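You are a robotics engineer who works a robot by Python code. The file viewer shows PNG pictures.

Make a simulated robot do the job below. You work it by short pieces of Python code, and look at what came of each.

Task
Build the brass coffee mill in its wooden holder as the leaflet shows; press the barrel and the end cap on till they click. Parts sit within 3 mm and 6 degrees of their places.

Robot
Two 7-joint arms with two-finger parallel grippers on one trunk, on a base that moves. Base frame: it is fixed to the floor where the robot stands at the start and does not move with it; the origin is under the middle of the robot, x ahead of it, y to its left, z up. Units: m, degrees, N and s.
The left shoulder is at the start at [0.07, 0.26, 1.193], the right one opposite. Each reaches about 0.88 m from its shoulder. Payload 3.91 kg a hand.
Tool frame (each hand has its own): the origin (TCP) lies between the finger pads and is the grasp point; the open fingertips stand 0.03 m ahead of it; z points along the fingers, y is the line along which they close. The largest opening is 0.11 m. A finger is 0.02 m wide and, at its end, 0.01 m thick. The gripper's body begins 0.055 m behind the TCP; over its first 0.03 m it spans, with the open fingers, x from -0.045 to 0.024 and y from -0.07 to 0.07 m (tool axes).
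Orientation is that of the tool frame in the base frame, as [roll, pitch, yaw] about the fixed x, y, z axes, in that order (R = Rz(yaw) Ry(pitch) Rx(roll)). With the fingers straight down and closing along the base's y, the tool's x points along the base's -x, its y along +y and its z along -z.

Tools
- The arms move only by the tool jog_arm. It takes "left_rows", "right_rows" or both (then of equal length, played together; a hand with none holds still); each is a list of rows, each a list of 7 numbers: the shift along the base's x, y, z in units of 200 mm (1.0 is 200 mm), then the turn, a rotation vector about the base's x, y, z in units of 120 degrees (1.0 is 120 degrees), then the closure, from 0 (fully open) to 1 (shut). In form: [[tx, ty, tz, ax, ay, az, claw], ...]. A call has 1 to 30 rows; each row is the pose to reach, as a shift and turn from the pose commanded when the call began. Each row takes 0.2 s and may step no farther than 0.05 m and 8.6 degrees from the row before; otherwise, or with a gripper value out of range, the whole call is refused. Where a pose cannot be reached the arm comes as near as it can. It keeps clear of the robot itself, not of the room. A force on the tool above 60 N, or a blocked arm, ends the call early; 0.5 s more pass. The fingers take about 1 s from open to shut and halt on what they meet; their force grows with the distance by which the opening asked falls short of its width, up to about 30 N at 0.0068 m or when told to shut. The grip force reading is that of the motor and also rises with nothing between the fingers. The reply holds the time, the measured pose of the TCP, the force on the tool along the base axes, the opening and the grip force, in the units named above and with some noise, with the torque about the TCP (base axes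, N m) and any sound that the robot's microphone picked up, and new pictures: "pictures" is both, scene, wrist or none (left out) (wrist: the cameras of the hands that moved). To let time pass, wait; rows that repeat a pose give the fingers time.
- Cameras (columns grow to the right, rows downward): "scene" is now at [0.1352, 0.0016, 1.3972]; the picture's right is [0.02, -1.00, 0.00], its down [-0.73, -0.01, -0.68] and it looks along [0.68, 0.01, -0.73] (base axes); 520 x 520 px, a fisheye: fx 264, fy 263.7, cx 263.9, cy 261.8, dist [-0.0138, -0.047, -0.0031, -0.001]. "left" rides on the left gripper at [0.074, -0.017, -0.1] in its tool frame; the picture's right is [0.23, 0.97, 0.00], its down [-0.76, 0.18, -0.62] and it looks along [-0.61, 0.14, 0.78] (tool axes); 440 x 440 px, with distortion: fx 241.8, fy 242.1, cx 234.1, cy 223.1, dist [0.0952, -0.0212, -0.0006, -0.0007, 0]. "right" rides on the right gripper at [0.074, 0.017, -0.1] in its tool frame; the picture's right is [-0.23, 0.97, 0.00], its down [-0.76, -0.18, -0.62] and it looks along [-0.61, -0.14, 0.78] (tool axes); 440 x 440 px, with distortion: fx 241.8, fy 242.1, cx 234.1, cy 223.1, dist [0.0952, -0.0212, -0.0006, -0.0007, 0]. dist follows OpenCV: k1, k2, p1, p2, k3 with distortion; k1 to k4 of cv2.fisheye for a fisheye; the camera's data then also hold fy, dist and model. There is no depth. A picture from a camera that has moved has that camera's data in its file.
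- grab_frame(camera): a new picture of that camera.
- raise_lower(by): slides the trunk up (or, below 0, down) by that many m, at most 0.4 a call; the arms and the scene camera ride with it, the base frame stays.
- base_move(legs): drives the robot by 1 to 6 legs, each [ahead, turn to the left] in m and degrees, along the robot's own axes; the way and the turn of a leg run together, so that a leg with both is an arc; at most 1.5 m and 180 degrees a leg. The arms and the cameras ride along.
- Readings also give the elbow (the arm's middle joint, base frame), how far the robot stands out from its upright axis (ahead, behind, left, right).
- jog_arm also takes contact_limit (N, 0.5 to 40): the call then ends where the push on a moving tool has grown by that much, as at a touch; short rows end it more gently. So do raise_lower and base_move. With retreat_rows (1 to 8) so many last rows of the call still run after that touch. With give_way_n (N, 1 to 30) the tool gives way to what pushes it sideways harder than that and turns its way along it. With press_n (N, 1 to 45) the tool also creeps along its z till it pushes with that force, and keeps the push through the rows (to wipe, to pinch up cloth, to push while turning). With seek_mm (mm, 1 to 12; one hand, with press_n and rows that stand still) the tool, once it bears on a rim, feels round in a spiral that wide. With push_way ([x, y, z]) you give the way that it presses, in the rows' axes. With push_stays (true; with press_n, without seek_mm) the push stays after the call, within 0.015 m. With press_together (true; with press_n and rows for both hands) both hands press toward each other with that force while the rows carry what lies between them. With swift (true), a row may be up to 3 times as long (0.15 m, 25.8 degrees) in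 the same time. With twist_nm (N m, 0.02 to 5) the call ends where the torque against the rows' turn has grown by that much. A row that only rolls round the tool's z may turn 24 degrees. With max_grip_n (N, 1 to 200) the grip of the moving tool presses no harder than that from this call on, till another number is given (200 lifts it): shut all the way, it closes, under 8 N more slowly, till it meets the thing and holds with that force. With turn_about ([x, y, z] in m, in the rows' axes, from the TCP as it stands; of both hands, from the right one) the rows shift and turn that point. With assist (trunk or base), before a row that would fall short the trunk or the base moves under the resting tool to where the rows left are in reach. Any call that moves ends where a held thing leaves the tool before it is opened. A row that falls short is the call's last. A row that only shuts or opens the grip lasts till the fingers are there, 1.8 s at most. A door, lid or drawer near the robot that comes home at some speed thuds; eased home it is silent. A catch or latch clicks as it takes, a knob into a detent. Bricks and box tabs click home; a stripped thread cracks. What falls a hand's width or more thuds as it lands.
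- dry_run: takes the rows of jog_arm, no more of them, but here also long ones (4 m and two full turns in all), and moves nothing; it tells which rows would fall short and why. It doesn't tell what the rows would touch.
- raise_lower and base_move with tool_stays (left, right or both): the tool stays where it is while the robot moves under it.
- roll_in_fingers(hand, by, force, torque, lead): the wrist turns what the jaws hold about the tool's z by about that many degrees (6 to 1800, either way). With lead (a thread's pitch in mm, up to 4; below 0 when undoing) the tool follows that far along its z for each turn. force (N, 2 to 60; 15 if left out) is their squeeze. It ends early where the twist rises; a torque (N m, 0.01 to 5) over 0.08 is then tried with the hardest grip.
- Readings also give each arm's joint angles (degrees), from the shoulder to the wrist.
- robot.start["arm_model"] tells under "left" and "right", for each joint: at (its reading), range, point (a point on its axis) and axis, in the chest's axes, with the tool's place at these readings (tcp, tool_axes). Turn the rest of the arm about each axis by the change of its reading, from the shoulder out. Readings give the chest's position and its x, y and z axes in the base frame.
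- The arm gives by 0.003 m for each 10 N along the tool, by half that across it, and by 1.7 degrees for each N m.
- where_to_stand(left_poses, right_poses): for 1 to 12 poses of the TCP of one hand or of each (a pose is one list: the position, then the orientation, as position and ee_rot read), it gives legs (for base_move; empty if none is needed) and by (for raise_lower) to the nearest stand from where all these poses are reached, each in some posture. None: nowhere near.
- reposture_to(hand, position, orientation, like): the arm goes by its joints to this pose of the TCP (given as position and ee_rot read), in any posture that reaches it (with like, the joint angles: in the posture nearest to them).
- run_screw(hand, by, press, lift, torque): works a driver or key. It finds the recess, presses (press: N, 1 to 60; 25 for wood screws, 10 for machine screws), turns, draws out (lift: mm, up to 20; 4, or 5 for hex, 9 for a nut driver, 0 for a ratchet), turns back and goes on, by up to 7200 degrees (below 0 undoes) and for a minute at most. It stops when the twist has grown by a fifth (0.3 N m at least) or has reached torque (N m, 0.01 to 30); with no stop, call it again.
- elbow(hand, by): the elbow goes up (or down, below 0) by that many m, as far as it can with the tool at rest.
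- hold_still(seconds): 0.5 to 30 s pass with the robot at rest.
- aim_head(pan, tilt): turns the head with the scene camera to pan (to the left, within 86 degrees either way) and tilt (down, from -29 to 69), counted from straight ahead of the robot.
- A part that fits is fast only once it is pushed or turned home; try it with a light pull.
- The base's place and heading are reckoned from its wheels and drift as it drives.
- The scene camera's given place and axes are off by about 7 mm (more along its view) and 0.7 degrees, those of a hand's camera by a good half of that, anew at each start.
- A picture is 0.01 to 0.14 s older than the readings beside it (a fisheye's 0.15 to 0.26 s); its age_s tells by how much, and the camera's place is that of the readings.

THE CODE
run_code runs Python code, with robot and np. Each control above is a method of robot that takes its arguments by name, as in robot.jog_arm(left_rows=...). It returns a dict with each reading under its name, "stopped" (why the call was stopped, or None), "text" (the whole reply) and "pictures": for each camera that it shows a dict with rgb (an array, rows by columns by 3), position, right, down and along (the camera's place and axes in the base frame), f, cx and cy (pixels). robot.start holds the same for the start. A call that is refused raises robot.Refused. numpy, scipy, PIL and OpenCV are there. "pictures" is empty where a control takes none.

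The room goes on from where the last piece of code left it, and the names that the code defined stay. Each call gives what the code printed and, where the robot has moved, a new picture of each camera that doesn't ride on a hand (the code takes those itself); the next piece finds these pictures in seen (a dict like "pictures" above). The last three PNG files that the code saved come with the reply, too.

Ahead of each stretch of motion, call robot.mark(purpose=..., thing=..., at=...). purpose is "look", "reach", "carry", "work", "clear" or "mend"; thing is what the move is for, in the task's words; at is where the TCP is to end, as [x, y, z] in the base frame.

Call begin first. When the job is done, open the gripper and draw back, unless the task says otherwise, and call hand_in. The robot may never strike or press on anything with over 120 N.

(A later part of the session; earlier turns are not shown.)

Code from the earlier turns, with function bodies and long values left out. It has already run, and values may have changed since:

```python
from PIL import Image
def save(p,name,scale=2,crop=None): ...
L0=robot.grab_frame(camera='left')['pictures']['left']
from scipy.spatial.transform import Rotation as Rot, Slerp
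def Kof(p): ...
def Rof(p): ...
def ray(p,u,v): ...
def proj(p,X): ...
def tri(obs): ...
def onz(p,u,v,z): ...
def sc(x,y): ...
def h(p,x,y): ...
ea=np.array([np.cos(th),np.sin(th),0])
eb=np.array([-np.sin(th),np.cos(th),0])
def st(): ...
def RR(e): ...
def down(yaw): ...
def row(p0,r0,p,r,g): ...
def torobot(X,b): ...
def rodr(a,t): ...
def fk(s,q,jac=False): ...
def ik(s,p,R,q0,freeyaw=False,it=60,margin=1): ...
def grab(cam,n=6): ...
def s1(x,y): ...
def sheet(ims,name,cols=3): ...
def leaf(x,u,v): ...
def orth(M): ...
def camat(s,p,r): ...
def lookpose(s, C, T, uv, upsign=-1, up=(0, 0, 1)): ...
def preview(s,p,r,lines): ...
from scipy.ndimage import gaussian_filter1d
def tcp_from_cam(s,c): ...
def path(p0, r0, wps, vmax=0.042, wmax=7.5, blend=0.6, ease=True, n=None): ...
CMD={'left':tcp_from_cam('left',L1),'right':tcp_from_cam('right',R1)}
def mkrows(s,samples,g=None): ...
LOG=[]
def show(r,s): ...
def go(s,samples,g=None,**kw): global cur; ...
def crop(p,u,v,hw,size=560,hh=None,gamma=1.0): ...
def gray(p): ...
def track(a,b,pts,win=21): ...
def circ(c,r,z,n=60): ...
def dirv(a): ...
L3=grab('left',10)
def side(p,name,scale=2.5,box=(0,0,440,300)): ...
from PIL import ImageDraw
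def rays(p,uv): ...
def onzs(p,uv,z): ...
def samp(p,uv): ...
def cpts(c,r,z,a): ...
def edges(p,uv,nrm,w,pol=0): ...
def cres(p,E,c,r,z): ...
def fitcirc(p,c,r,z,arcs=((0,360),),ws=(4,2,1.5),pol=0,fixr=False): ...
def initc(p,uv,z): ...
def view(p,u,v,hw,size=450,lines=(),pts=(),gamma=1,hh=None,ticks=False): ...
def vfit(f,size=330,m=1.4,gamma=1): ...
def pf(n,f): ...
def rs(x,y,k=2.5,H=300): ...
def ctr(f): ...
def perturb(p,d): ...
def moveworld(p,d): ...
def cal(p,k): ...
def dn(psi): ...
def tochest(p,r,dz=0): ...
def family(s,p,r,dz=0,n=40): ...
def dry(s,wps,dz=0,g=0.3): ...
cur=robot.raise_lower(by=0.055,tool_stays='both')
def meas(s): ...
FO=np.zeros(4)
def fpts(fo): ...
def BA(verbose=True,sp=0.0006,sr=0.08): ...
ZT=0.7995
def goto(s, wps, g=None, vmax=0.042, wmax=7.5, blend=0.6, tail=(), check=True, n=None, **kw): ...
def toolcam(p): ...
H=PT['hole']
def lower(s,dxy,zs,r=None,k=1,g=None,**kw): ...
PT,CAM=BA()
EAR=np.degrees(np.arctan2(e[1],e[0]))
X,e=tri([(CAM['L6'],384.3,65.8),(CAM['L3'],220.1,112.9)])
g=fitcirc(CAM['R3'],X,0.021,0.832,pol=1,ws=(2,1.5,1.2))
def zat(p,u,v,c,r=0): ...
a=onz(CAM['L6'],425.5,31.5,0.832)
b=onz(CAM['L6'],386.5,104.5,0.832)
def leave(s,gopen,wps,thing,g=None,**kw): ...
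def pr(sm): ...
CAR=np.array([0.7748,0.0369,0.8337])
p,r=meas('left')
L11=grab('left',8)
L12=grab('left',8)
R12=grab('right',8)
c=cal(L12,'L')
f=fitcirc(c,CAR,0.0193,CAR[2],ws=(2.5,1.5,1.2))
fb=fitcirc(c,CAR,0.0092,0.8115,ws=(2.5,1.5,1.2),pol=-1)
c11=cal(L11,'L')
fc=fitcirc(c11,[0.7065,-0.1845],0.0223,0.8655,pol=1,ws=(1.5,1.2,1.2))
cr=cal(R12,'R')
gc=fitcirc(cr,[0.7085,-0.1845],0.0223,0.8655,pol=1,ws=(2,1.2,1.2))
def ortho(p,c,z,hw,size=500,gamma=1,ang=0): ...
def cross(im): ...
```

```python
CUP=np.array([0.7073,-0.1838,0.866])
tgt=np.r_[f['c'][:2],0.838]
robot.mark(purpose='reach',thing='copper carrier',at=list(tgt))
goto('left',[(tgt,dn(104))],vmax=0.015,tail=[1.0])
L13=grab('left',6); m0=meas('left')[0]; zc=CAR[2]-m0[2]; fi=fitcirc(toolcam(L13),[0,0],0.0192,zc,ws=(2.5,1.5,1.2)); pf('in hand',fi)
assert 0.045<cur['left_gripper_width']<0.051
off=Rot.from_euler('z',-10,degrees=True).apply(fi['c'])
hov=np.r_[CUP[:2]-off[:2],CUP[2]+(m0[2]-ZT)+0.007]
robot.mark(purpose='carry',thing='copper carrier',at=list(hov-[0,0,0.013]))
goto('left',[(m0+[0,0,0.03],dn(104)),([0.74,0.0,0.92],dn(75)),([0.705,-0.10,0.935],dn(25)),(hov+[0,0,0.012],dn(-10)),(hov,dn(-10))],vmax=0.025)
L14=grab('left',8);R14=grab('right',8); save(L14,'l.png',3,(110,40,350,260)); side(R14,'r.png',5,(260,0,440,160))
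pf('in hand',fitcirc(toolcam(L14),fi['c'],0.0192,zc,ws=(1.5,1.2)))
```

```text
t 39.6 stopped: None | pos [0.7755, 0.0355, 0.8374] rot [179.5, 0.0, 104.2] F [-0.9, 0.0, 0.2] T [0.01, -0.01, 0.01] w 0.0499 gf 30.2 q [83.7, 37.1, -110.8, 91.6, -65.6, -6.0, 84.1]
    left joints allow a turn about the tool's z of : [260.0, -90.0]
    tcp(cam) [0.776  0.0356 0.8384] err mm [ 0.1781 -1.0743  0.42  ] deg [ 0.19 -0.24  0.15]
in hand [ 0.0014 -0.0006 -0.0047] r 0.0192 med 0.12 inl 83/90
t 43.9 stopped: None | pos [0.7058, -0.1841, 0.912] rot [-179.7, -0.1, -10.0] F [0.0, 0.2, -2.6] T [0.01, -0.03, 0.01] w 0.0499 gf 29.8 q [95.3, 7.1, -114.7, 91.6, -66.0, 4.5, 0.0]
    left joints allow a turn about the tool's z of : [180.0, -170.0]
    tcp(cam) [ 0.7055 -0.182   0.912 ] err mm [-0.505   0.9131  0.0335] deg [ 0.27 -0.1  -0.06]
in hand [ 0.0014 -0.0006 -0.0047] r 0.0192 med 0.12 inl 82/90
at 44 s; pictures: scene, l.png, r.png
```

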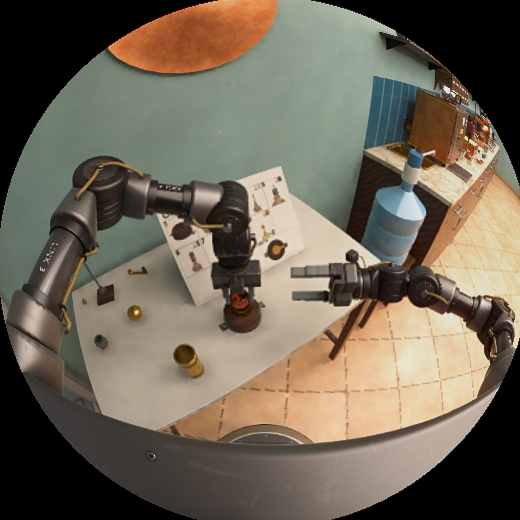

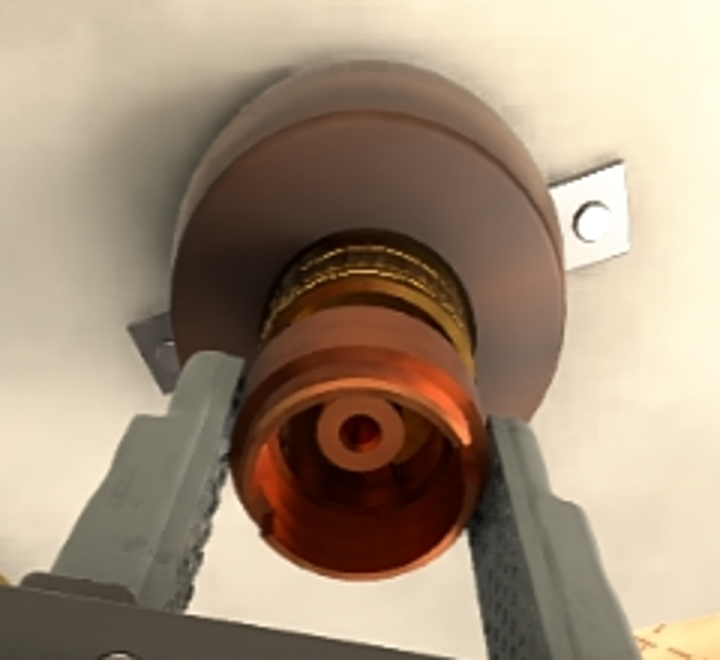

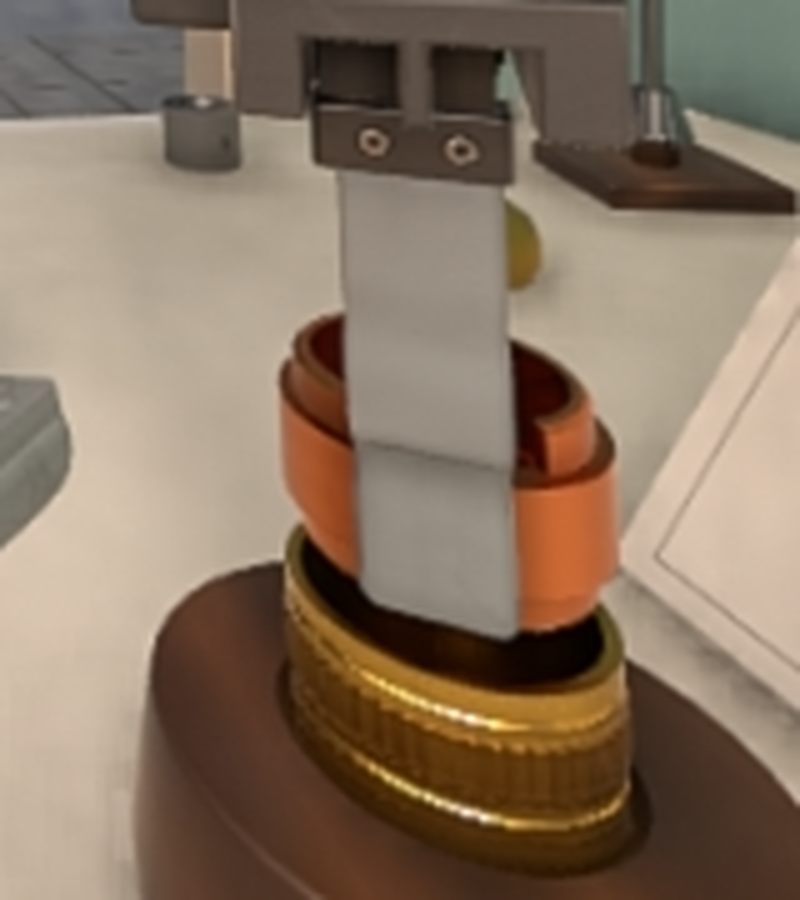

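```python
def plane(p,c):
    d=np.r_[np.array(c)[:2]-p['position'][:2],0]; d/=np.linalg.norm(d); return np.array([d[1],-d[0],0]),d
def elev(p,c,z0,z1,hw=0.04,k=8000,gamma=1,axis=True):
    e,d=plane(p,c); s=np.arange(-hw,hw,1/k); z=np.arange(z1,z0,-1/k); Sg,Zg=np.meshgrid(s,z)
    X=np.r_[c[0],c[1],0]+Sg.ravel()[:,None]*e+Zg.ravel()[:,None]*np.array([0,0,1.])
    v=np.clip(samp(p,proj(p,X).reshape(*Sg.shape,2)),0,255); im=Image.fromarray((255*(v/255)**gamma).astype(np.uint8)); dr=ImageDraw.Draw(im)
    st_=0.01 if k<12000 else 0.005
    for zz in np.arange(np.ceil(z0/st_)*st_,z1,st_): y=(z1-zz)*k; dr.line((0,y,10,y),fill=(0,0,255)); dr.text((12,y-5),'%.3f'%zz,fill=(0,0,255))
    for ss in np.arange(-0.1,0.1,0.005): x=(ss+hw)*k; dr.line((x,0,x,6),fill=(0,0,255))
    if axis:
        for y in range(0,im.height,12): dr.line((hw*k,y,hw*k,y+3),fill=(0,255,0))
    return im
def sil(p,c,z0,z1,r,w=0.003,s0=0):
    e,d=plane(p,c); out=[]
    for sg in (-1,1):
        s=s0+sg*r+np.arange(-w,w,0.00005); Sg,Zg=np.meshgrid(s,np.linspace(z0,z1,15)); X=np.r_[c[0],c[1],0]+Sg.ravel()[:,None]*e+Zg.ravel()[:,None]*np.array([0,0,1.])
        v=samp(p,proj(p,X).reshape(*Sg.shape,2)); g=np.linalg.norm(gaussian_filter1d(v,5,axis=1,order=1,mode='nearest'),axis=2).mean(0); out.append(s[g.argmax()])
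    return np.round([(out[0]+out[1])/2*1e3,(out[1]-out[0])/2*1e3],2)
cr=cal(R14,'R'); m=meas('left'); zb=m[0][2]-(m0[2]-ZT); print('bottom z',zb,plane(cr,CUP))
print('carrier',sil(cr,CUP,zb+0.012,zb+0.024,0.025),'cup',sil(cr,CUP,0.861,0.865,0.025))
c=cal(L14,'L')
arcs=[(-100,-88),(-50,40),(55,75)]
h11=fitcirc(c11,H,0.049,0.838,arcs=[(-120,75)],ws=(3,1.5,1.2)); h14=fitcirc(c,H,0.049,0.838,arcs=[(-120,75)],ws=(3,1.5,1.2)); pf('holder L11',h11);pf('holder L14',h14)
DC=fc['c']-h11['c']
print('cup in L14',h14['c']+DC,'carrier bottom',m[0]+m[1].apply([fi['c'][0],-fi['c'][1],m0[2]-ZT]))
sheet([elev(cr,CUP,0.84,0.92,k=6000),vfit(h11,480,1.1),vfit(h14,480,1.1)],'a.png')
```

```text
bottom z 0.8730334656004153 (array([ 0.9848, -0.1734,  0.    ]), array([0.1734, 0.9848, 0.    ]))
carrier [ 1.65 24.55] cup [ 1.73 25.32]
holder L11 [ 0.7075 -0.1839  0.838 ] r 0.0499 med 0.09 inl 48/49
holder L14 [ 0.7067 -0.1833  0.838 ] r 0.0496 med 0.11 inl 49/49
cup in L14 [ 0.7063 -0.183   0.8655] carrier bottom [ 0.7069 -0.1827  0.873 ]
at 44 s; pictures: a.png
```

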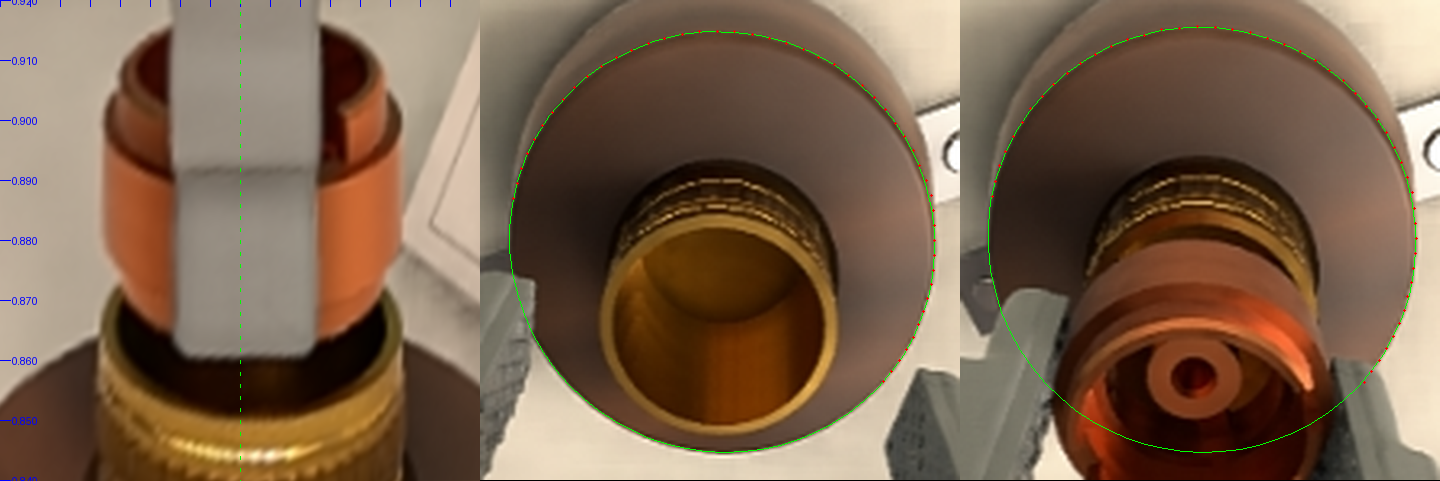

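```python
lower('left',(-0.0001,-0.0003),np.r_[0.909,0.9065,np.arange(0.9045,0.892,-0.0015)],contact_limit=7)
R15=grab('right',6); L15=grab('left',4); cr=cal(R15,'R')
pf('in hand',fitcirc(toolcam(L15),fi['c'],0.0192,zc,ws=(1.5,1.2)))
sheet([elev(cr,CUP,0.84,0.92,k=7000),view(L15,230,160,80,560)],'a.png')
```

```text
t 46.6 stopped: stopped in row 11 (left hand): the force on the tool changed by as much as was asked; the commanded pose now lies on the row's line, as far along as the tool got | pos [0.7055, -0.1836, 0.8966] rot [-179.7, -0.1, -10.0] F [0.1, 0.4, -2.1] T [-0.03, 0.0, 0.02] w 0.0499 gf 29.7 q [93.7, 6.6, -115.3, 90.3, -65.3, 3.4, -0.6]
    left joints allow a turn about the tool's z of : [180.0, -180.0]
    stopped in row 11 (left hand) : the force on the tool changed by as much as was asked; the commanded pose now lies on the row's line, as far along as the tool got
    tcp(cam) [ 0.7057 -0.1833  0.8987] err mm [ 0.2428 -1.0116  6.2076] deg [-0.05  0.04  0.16]
in hand [ 0.0014 -0.0006 -0.0047] r 0.0192 med 0.12 inl 86/90
at 47 s; pictures: scene, a.png
```

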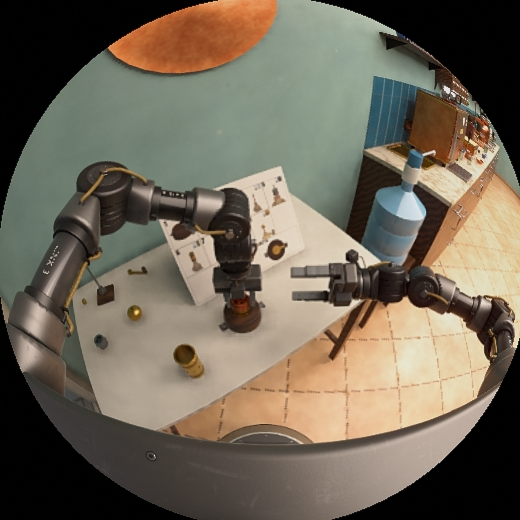

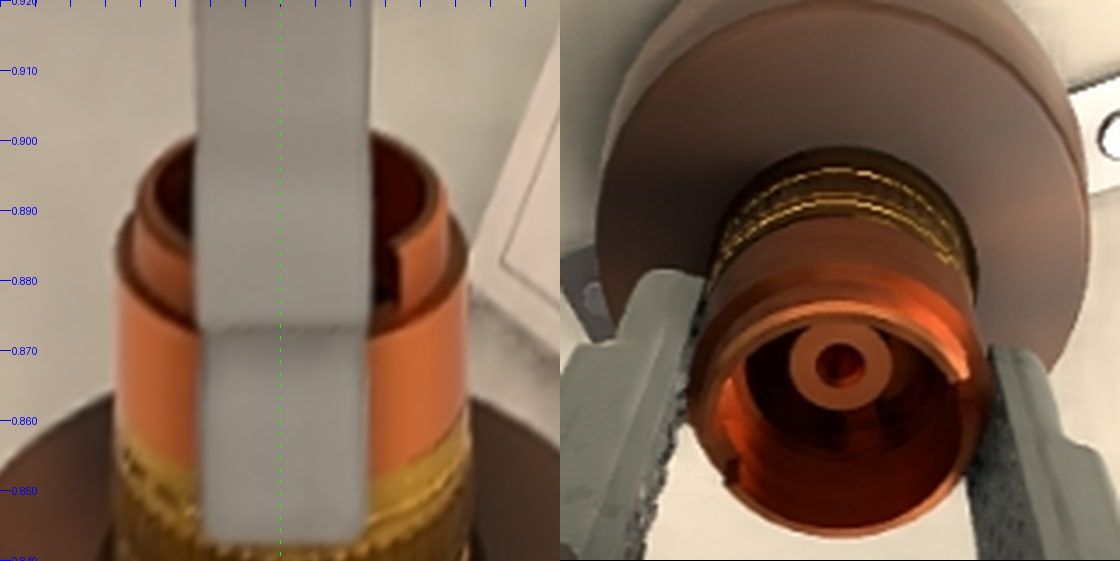

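```python
SH=PT['tip'].copy()
Rq=grab('right',20); cr=cal(R12,'R')
sheet([elev(CAM['R3'],SH,0.965,1.005,0.012,14000,axis=False,gamma=.8),elev(CAM['L3'],SH,0.965,1.005,0.012,14000,axis=False,gamma=.8),elev(CAM['R3'],SH,0.79,0.87,0.03,7000,axis=False,gamma=.7)],'a.png')
print(plane(CAM['R3'],SH),plane(CAM['L3'],SH))
for cc in (CAM['R3'],CAM['L3']): print([sil(cc,SH,z0,z1,r,0.002) for z0,z1,r in [(.993,.997,.0025),(.981,.989,.004),(.96,.975,.004),(.91,.93,.004),(.86,.88,.004)]])
sheet([view(L3,277,200,22,660,ticks=True),view(L3,398,155,12,660,ticks=True)],'b.png')
```

```text
(array([ 0.9547, -0.2975,  0.    ]), array([0.2975, 0.9547, 0.    ])) (array([ 0.6757, -0.7372,  0.    ]), array([0.7372, 0.6757, 0.    ]))
[array([0.42, 2.68]), array([-0.08,  3.58]), array([-0.03,  3.78]), array([-0.03,  3.73]), array([-0.05,  3.95])]
[array([-0.53,  2.43]), array([-0.58,  3.68]), array([-0.58,  3.78]), array([-0.4 ,  3.75]), array([-0.4,  3.8])]
at 47 s; pictures: a.png, b.png
```

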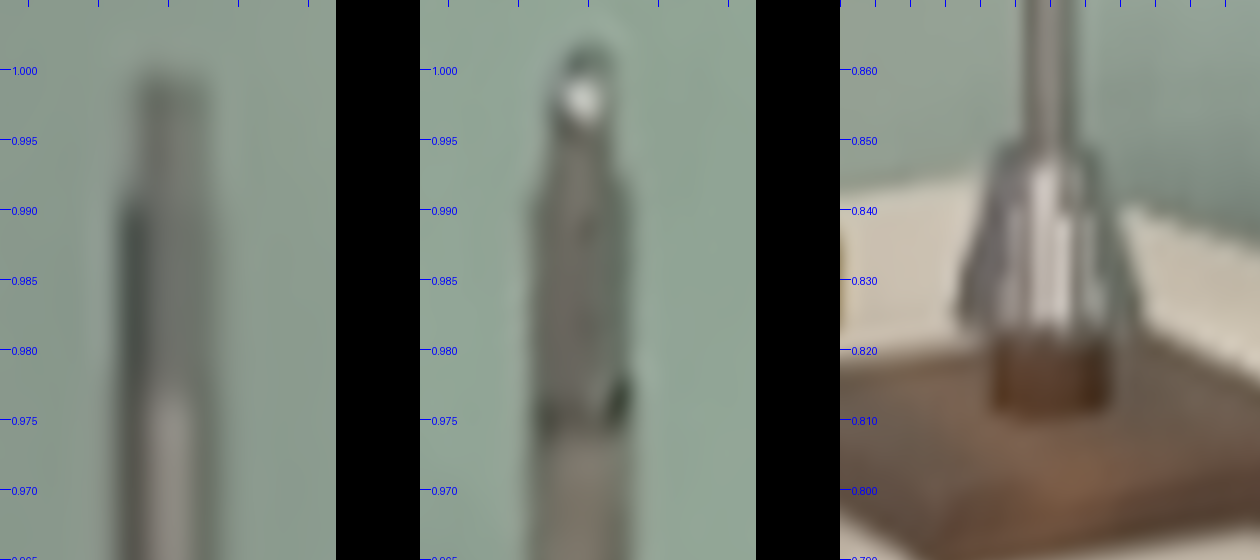

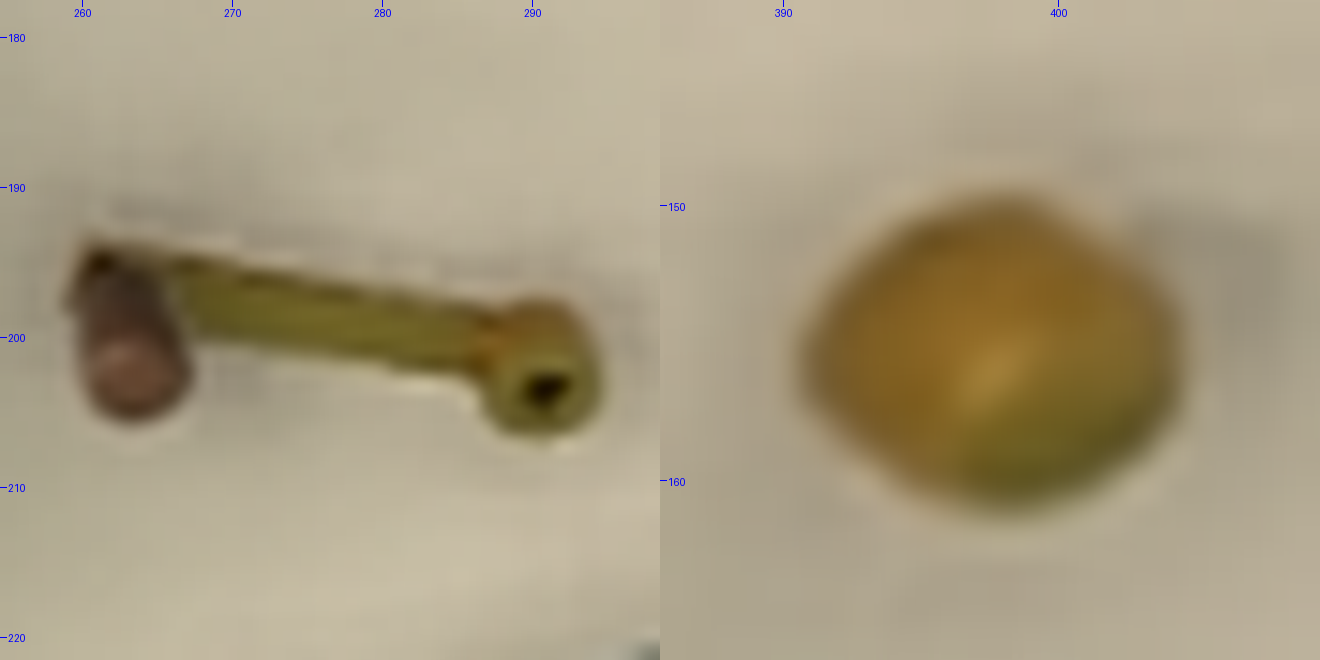

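```python
print('window b',[onz(CAM['S0'],u,v,0)@eb for u,v in [(138,345),(150,420)]],'wall a',onz(CAM['S0'],152,328,0)@ea)
def release(thing,g,ups=(0.012,0.035)):
    p,r=CMD['left']=meas('left'); robot.mark(purpose='clear',thing=thing,at=list(p+[0,0,ups[-1]]))
    return go('left',[(p,r)]+[(p+[0,0,u],r) for u in ups],g)
release('copper carrier',0.38)
L16=grab('left',8)
robot.mark(purpose='reach',thing='shaft',at=[SH[0],SH[1],0.975])
goto('left',[([0.73,-0.02,1.02],dn(20)),([SH[0]-0.01,SH[1]-0.02,1.055],dn(62)),([SH[0],SH[1],1.037],dn(65))],g=lambda i:0.38 if i<1 else 0.65)
L17=grab('left',16); R17=grab('right',10); save(L17,'l.png'); save(L16,'a.png',3,(130,50,340,230)); side(R17,'r.png',3,(100,0,440,200))
```

```text
window b [np.float64(0.4881859213454253), np.float64(0.4989900852632468)] wall a 1.0359622277097735
t 47.9 stopped: None | pos [0.705, -0.1834, 0.9325] rot [-179.7, -0.1, -10.0] F [0.4, 0.6, 0.3] T [0.0, 0.01, 0.0] w 0.0682 gf 0.0 q [97.1, 7.7, -113.1, 93.3, -67.8, 5.6, 1.1]
    left joints allow a turn about the tool's z of : [180.0, -170.0]
    tcp(cam) [ 0.7042 -0.1812  0.9316] err mm [-1.4955  2.1449 -2.1524] deg [-0.05 -0.12 -0.02]
t 51.2 stopped: None | pos [0.8839, 0.2691, 1.0404] rot [179.9, 0.2, 64.8] F [-1.0, 0.4, -0.3] T [-0.02, 0.02, -0.02] w 0.0383 gf 0.0 q [113.9, 48.3, -131.5, 64.0, -75.7, 24.3, 3.6]
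    left joints allow a turn about the tool's z of : [180.0, -170.0]
    tcp(cam) [0.8841 0.27   1.0406] err mm [ 1.9985 -2.5722  3.6024] deg [-0.22  0.05 -0.22]
at 51 s; pictures: scene, l.png, a.png, r.png
```

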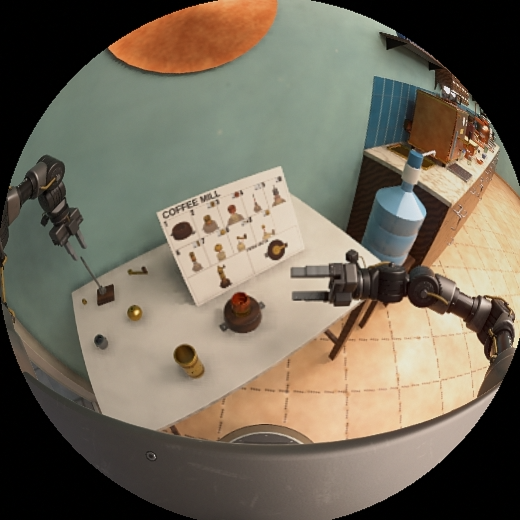

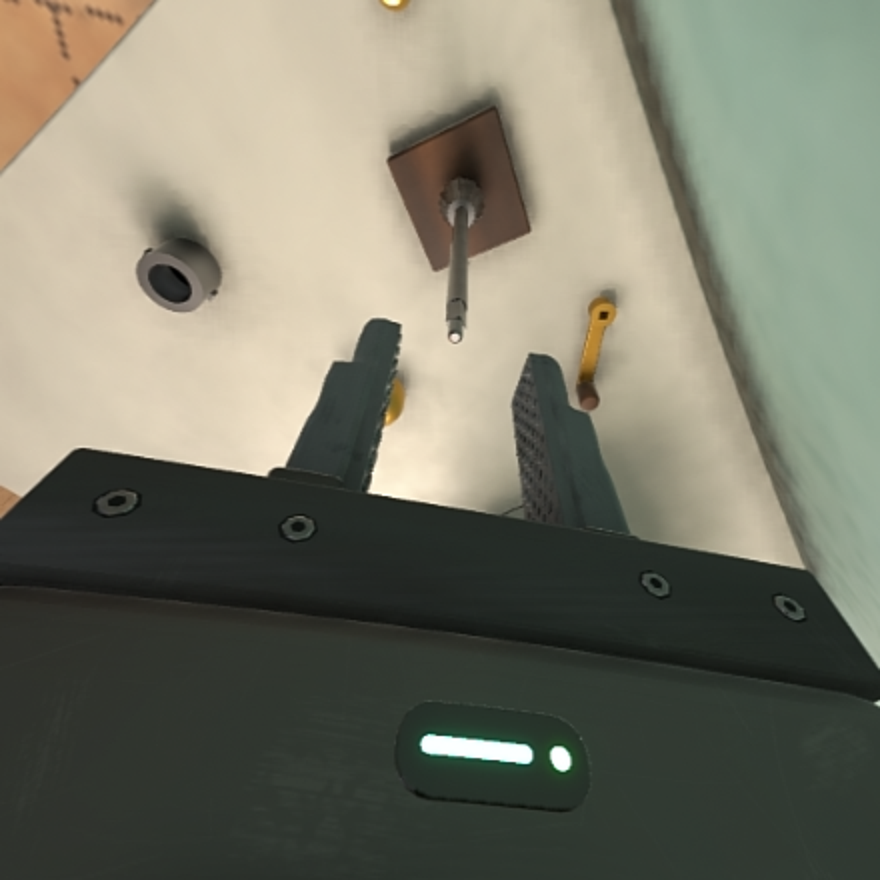

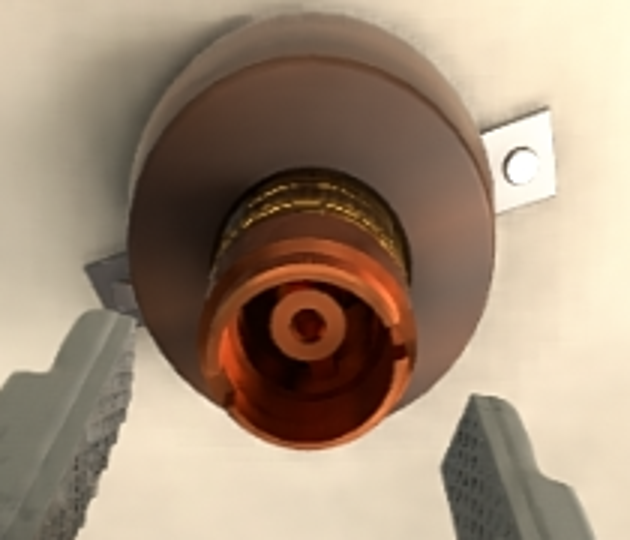

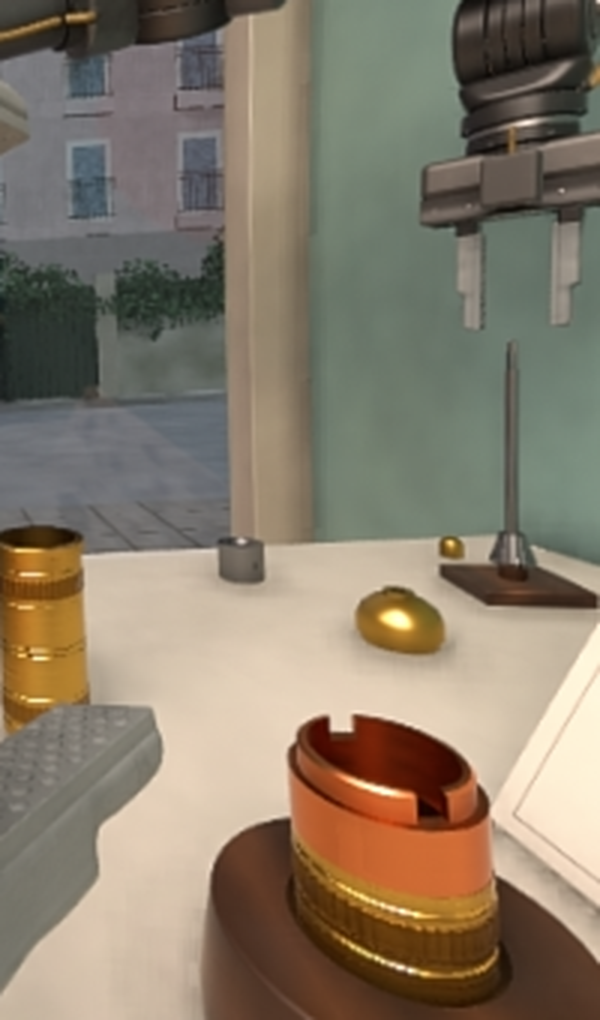

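```python
c16=cal(L16,'L'); h16=fitcirc(c16,H,0.0497,0.838,arcs=[(-120,75)],ws=(3,1.5,1.2)); pf('holder L16',h16)
k16=fitcirc(c16,h16['c'],0.0192,0.894,ws=(2,1.2,1.2)); pf('carrier L16',k16)
b16=fitcirc(c16,h16['c'],0.0091,0.872,ws=(2,1.2,1.2),pol=-1); pf('bearing L16',b16)
c=cal(L17,'L')
ft=fitcirc(c,onz(c,227.2,168,0.9995),0.0025,0.9995,ws=(1.2,1.2)); pf('tip',ft)
fk=fitcirc(c,onz(c,230.5,100,0.824),0.0135,0.824,ws=(2,1.5,1.2)); pf('cone',fk)
fr=fitcirc(c,onz(c,85,141,0.8332),0.012,0.8332,ws=(2,1.5,1.2),pol=1); pf('ring',fr)
HUB,e=tri([(c,301.4,157.4),(CAM['L3'],290.8,203.4)]); KN,e2=tri([(c,294,200),(CAM['L3'],263.5,202.6)]); print(HUB,e,KN,e2)
sheet([view(c,228,160,16,440,ticks=True),cross(ortho(c,ft['c'],0.990,0.01,440)),cross(ortho(c,ft['c'],0.976,0.01,440)),cross(ortho(c,fr['c'],0.82,0.03,440)),cross(ortho(c,(HUB+KN)/2,HUB[2],0.05,440)),cross(ortho(c16,k16['c'],0.894,0.03,440,ang=EAR))],'a.png')
for s,r,m,t in LOG[2:]: print(np.round((np.array(r[s+'_position'])-m[0])*1e3,1),np.round((m[0]-t[0])*1e3,1),r['chest position'])
```

```text
holder L16 [ 0.7074 -0.1831  0.838 ] r 0.0496 med 0.10 inl 46/49
carrier L16 [ 0.7081 -0.1827  0.894 ] r 0.0189 med 0.10 inl 83/90
bearing L16 [ 0.7079 -0.1826  0.872 ] r 0.0089 med 0.10 inl 90/90
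tip [0.8838 0.275  0.9995] r 0.0025 med 0.11 inl 90/90
cone [0.8828 0.2747 0.824 ] r 0.0133 med 0.31 inl 70/90
ring [0.6917 0.2665 0.8332] r 0.0122 med 0.01 inl 90/90
[0.9667 0.1797 0.8097] [array([0., 0.]), array([ 0., -0.])] [0.9513 0.1178 0.8246] [array([0.5, 0.3]), array([ 0.2, -0.4])]
[-0.7 -1.  -2.1] [ 0.1 -1.9 -0.1] [0.1911, -0.115, 1.2474]
[-0.2 -1.9 -0.9] [-0.   1.8  0.5] [0.1906, -0.1138, 1.2463]
[ 0.4 -1.6 -2.4] [-54.3 251.3  12.8] [0.1932, -0.1174, 1.2485]
[ 1.2  0.2 -1.2] [ 0.1  0.4 -1.3] [0.1912, -0.1149, 1.2474]
[ 1.7 -2.5 -0.9] [-1.   1.2  0.8] [0.191, -0.1148, 1.247]
[ 0.9 -0.7 -0.4] [ 0.3 -1.8 -0.4] [0.1913, -0.115, 1.247]
[ 0.8  0.3 -0.1] [-0.2  1.2 -3.1] [0.1918, -0.1149, 1.2533]
[ 0.9 -1.1 -1.1] [ 0.6 -0.7  9.1] [0.1917, -0.1152, 1.2532]
[-0.7 -1.3 -1.2] [ 0.7 -0.5  0.1] [0.1915, -0.1151, 1.2533]
[-0.6 -0.2 -0.4] [-0.4  1.3 -0.4] [0.1913, -0.1143, 1.2488]
[-0.5 -0.1 -1. ] [ 0.2 -1.1  0.4] [0.1915, -0.1143, 1.2488]
[ 0.3 -2.1  0. ] [-0.5  0.9  0. ] [0.1921, -0.1154, 1.2498]
[-0.2 -0.3 -2.1] [ 0.2 -1.   6.2] [0.1919, -0.1155, 1.2498]
[ 0.8 -2.2  0.9] [-1.5  2.1 -2.2] [0.1916, -0.1154, 1.2498]
[-0.2 -0.9 -0.2] [ 2.  -2.6  3.6] [0.1917, -0.1152, 1.2502]
at 51 s; pictures: a.png
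```

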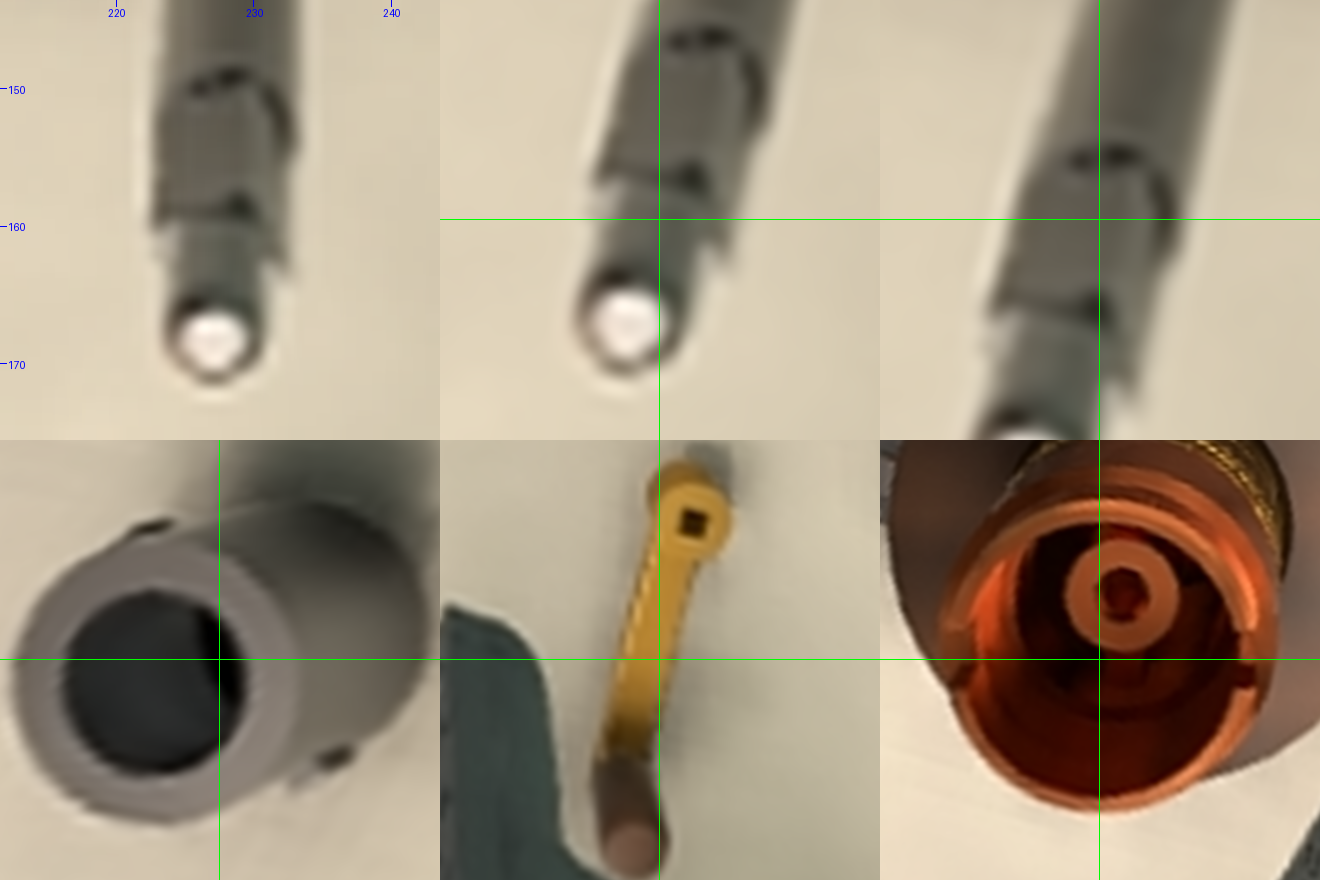

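```python
RING=fr['c'].copy()
tgt=np.r_[0.8837,0.275,0.977]-0.0007*dirv(65)
robot.mark(purpose='reach',thing='shaft',at=list(tgt))
goto('left',[(tgt+[0,0,0.03],dn(65)),(tgt,dn(65))],vmax=0.02,tail=[1.0])
L18=grab('left',12); ms=meas('left')
assert 0.004<cur['left_gripper_width']<0.0095
robot.mark(purpose='carry',thing='shaft',at=[CUP[0],CUP[1],1.025])
goto('left',[(ms[0]+[0,0,0.045],ms[1])],vmax=0.012)
L19=grab('left',12); R19=grab('right',12); cr=cal(R19,'R')
sheet([view(L18,232,190,45,560,ticks=True),view(L19,232,170,80,560),elev(cr,[0.8825,0.273],0.80,0.90,0.03,5600,gamma=.8)],'a.png')
```

```text
t 53.2 stopped: None | pos [0.8837, 0.2736, 0.9754] rot [179.9, 0.1, 65.2] F [-0.3, -0.3, 0.9] T [0.0, 0.02, -0.02] w 0.0075 gf 30.0 q [105.9, 49.6, -129.6, 64.0, -69.2, 21.0, 5.6]
    left joints allow a turn about the tool's z of : [180.0, -170.0]
    tcp(cam) [0.884  0.2741 0.9754] err mm [ 0.6313 -0.3038 -1.624 ] deg [-0.06  0.    0.31]
t 54.5 stopped: None | pos [0.882, 0.2747, 1.0187] rot [179.9, 0.1, 65.1] F [0.3, 0.6, -1.4] T [-0.03, 0.03, 0.0] w 0.0075 gf 30.0 q [111.0, 49.4, -129.6, 64.0, -74.6, 22.3, 3.8]
    left joints allow a turn about the tool's z of : [180.0, -170.0]
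    tcp(cam) [0.8824 0.274  1.0198] err mm [-1.5979 -0.0432 -0.5681] deg [-0.02  0.01  0.02]
at 55 s; pictures: scene, a.png
```

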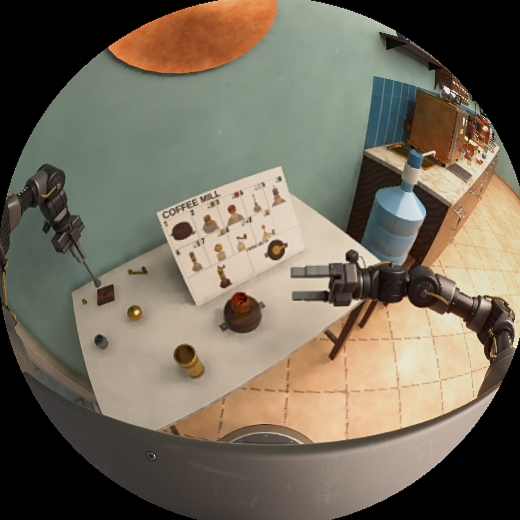

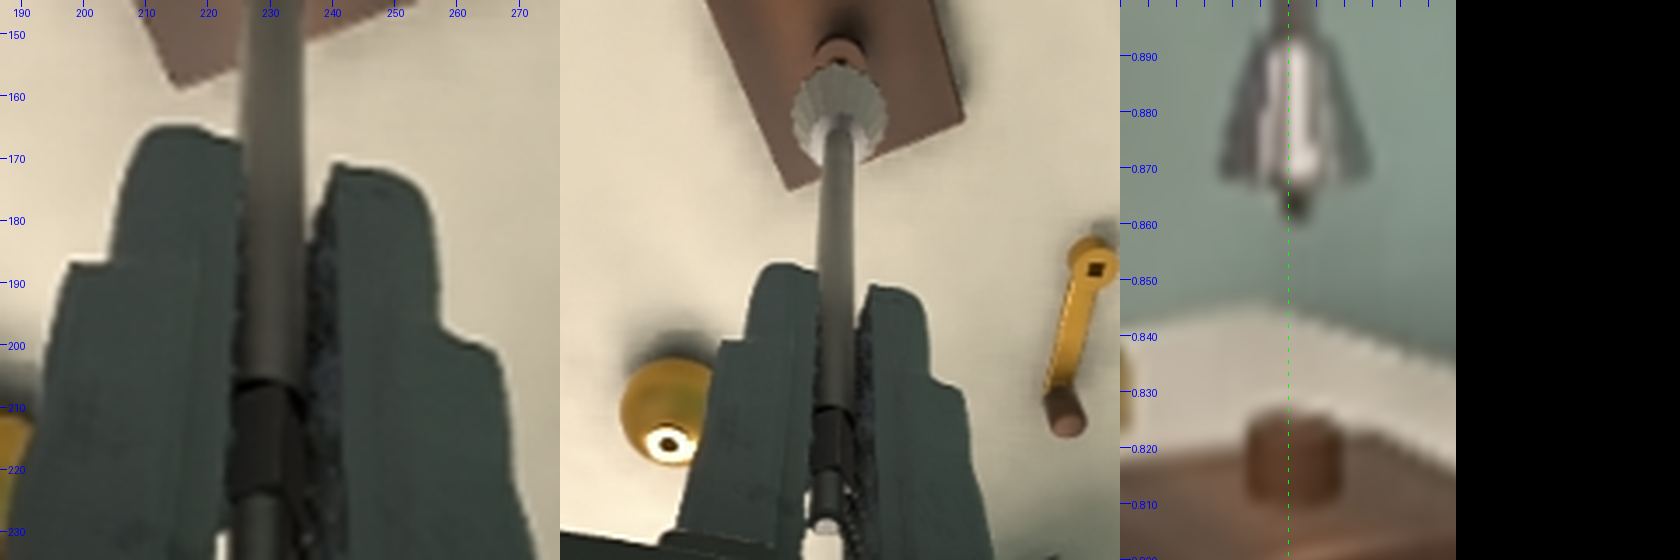

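```python
tc=toolcam(L19); fk=fitcirc(tc,[0.001,0],0.0133,-0.151,arcs=[(-150,150)],ws=(2,1.5,1.2)); pf('cone in hand',fk)
AXL=np.array([0.7075,-0.1833,0])
off=Rot.from_euler('z',-10,degrees=True).apply(fk['c'])
hov=np.r_[AXL[:2]-off[:2],1.058]
robot.mark(purpose='carry',thing='shaft',at=[hov[0],hov[1],1.023])
goto('left',[([0.745,0.04,1.07],dn(25)),(hov+[0,0.005,0.018],dn(-10)),(hov,dn(-10))],vmax=0.028)
L20=grab('left',10);R20=grab('right',10); cr=cal(R20,'R'); c=cal(L20,'L'); m=meas('left'); zc=m[0][2]-0.151
print('pin',sil(cr,CUP,zc-0.0075,zc-0.006,0.003,0.002,0.0017),'shaft lo',sil(cr,CUP,zc+.03,zc+.05,0.004,0.003,0.0017),'hi',sil(cr,CUP,zc+.10,zc+.115,0.004,0.003,0.0017),'carrier',sil(cr,CUP,0.869,0.883,0.025,s0=0.0017))
def holder(c): 
    f=fitcirc(c,H,0.0497,0.838,arcs=[(-120,75)],ws=(3,1.5,1.2)); pf('holder',f); return f
h20=holder(c); k20=fitcirc(c,AXL,0.025,0.886,arcs=[(-130,110)],ws=(2,1.2,1.2)); pf('carrier',k20); f20=fitcirc(c,AXL,0.0133,zc,arcs=[(-160,140)],ws=(2,1.5,1.2)); pf('cone',f20)
sheet([elev(cr,CUP,0.86,1.05,k=4000),view(c,230,115,55,760,[circ(f['c'],f['r'],f['c'][2]) for f in (h20,k20,f20)])],'a.png')
```

```text
cone in hand [-0.0001  0.0002 -0.151 ] r 0.0136 med 0.29 inl 70/75
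t 59.1 stopped: None | pos [0.7091, -0.1823, 1.0556] rot [-179.9, 0.0, -9.9] F [0.3, -0.4, -1.5] T [0.01, 0.0, 0.01] w 0.0075 gf 30.1 q [114.4, 8.1, -114.2, 97.7, -66.4, 21.1, 4.6]
    left joints allow a turn about the tool's z of : [190.0, -170.0]
    tcp(cam) [ 0.7073 -0.1822  1.0564] err mm [-0.261   1.3166 -1.6   ] deg [-0.05 -0.    0.09]
pin [2.35 3.35] shaft lo [2.35 3.85] hi [2.15 3.85] carrier [ 1.3  24.75]
holder [ 0.707  -0.1839  0.838 ] r 0.0499 med 0.12 inl 44/49
carrier [ 0.707  -0.1835  0.886 ] r 0.0248 med 0.10 inl 59/60
cone [ 0.7073 -0.1824  0.9054] r 0.0138 med 0.21 inl 68/75
at 59 s; pictures: scene, a.png
```

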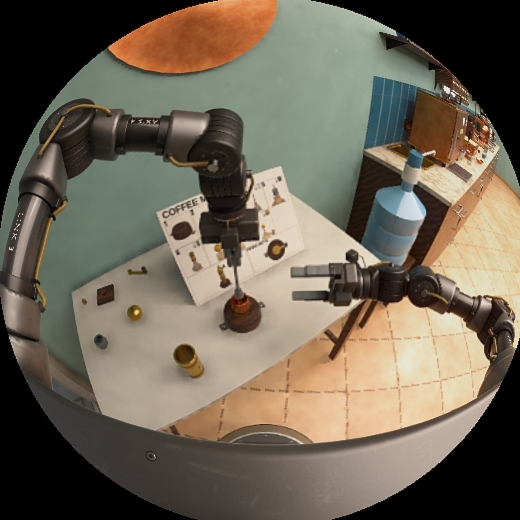

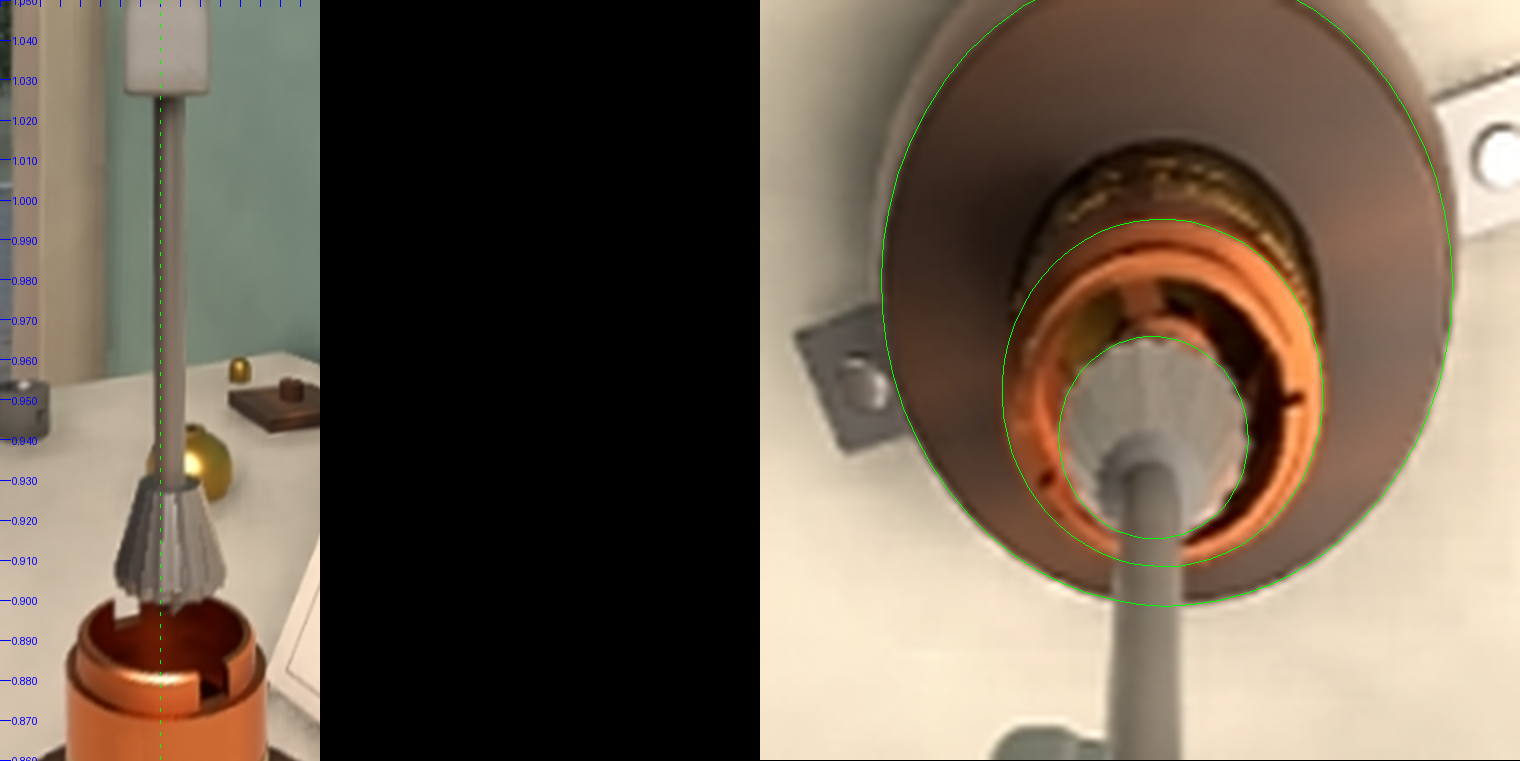

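```python
lower('left',(-0.0008,-0.0010),np.r_[1.052,1.047,1.042,1.037,1.034,np.arange(1.032,1.016,-0.0015)],contact_limit=6)
L21=grab('left',10);R21=grab('right',10); cr=cal(R21,'R'); c=cal(L21,'L'); m=meas('left'); zc=m[0][2]-0.151
print('cone z',zc,'shaft lo',sil(cr,CUP,zc+.035,zc+.05,0.004,0.003,0.0017),'hi',sil(cr,CUP,zc+.10,zc+.115,0.004,0.003,0.0017),'carrier',sil(cr,CUP,0.869,0.883,0.025,s0=0.0017))
k20=fitcirc(c,AXL,0.025,0.886,arcs=[(-130,110)],ws=(2,1.2,1.2)); pf('carrier',k20); f20=fitcirc(c,AXL,0.0133,zc,arcs=[(-160,140)],ws=(2,1.5,1.2)); pf('cone',f20)
def hcat(ims,name):
    o=Image.new('RGB',(sum(i.width for i in ims),max(i.height for i in ims)));x=0
    for i in ims:o.paste(i,(x,0));x+=i.width
    o.save(name)
hcat([elev(cr,CUP,0.86,1.05,k=4000),view(c,230,115,55,760,[circ(f['c'],f['r'],f['c'][2]) for f in (k20,f20)])],'a.png')
```

```text
t 63.0 stopped: stopped in row 16 (left hand): the force on the tool changed by as much as was asked; the commanded pose now lies on the row's line, as far along as the tool got | pos [0.7068, -0.1856, 1.0229] rot [-179.9, 0.0, -9.9] F [-0.5, 0.7, 1.0] T [-0.02, 0.05, -0.01] w 0.0075 gf 29.7 q [111.3, 7.2, -116.5, 97.3, -63.9, 18.0, 5.0]
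    left joints allow a turn about the tool's z of : [190.0, -170.0]
    stopped in row 16 (left hand) : the force on the tool changed by as much as was asked; the commanded pose now lies on the row's line, as far along as the tool got
    tcp(cam) [ 0.7066 -0.1841  1.0233] err mm [ 0.0937 -0.8942  6.3288] deg [-0.05 -0.06 -0.07]
cone z 0.8723287997278932 shaft lo [2.23 3.82] hi [1.93 3.72] carrier [ 1.85 24.8 ]
carrier [ 0.7071 -0.1841  0.886 ] r 0.0249 med 0.10 inl 58/60
cone [ 0.7073 -0.1843  0.8723] r 0.0140 med 0.38 inl 52/75
at 63 s; pictures: scene, a.png
```

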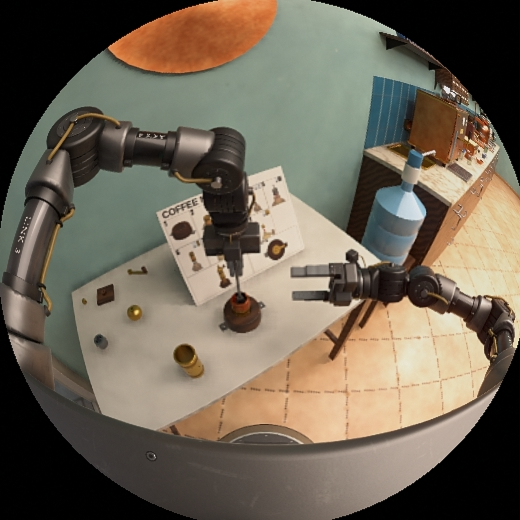

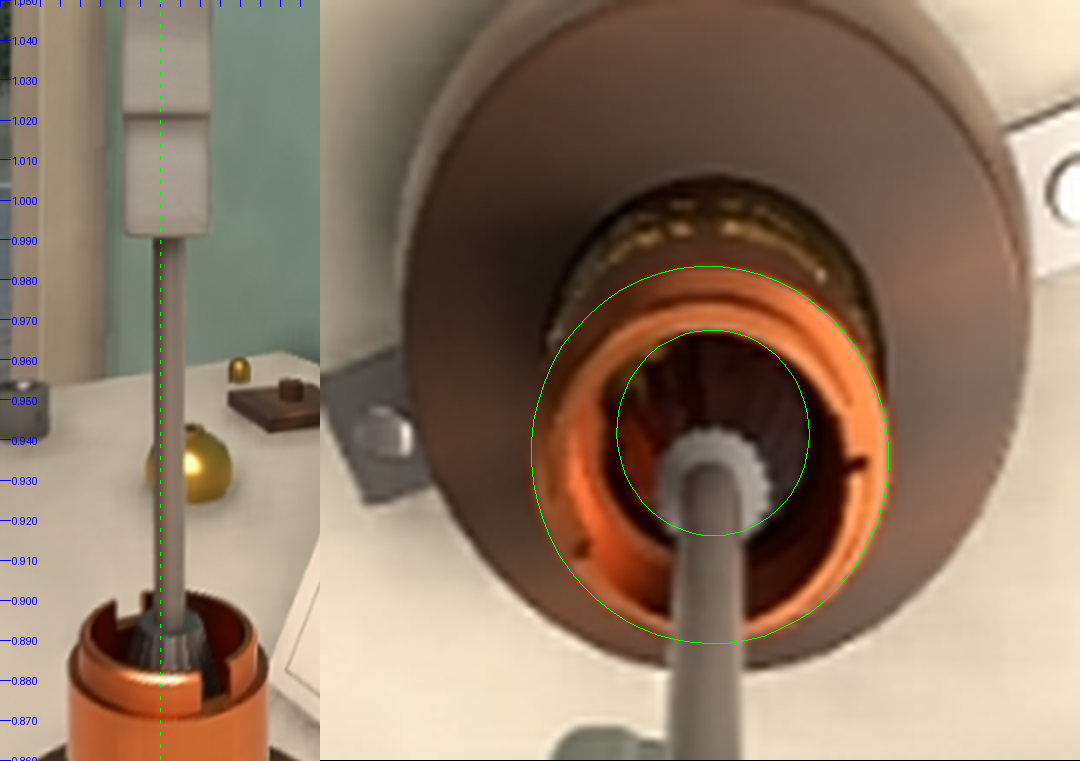

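```python
cr=cal(R17,'R')
c12=cal(L12,'L'); C12=np.array([0.7758,0.0367])
ims=[elev(cr,RING,0.79,0.845,0.03,8000,gamma=.8),view(L3,378,39,28,440,ticks=True),view(L17,89,138,26,440,ticks=True),view(L0,190,193,16,440,ticks=True),
 view(c12,230,165,42,440,[circ(C12,0.0192,z) for z in (0.8075,0.8115)],gamma=.6),view(c12,230,165,42,440,gamma=.6)]
sheet(ims,'a.png')
```

```text
at 63 s; pictures: a.png
```

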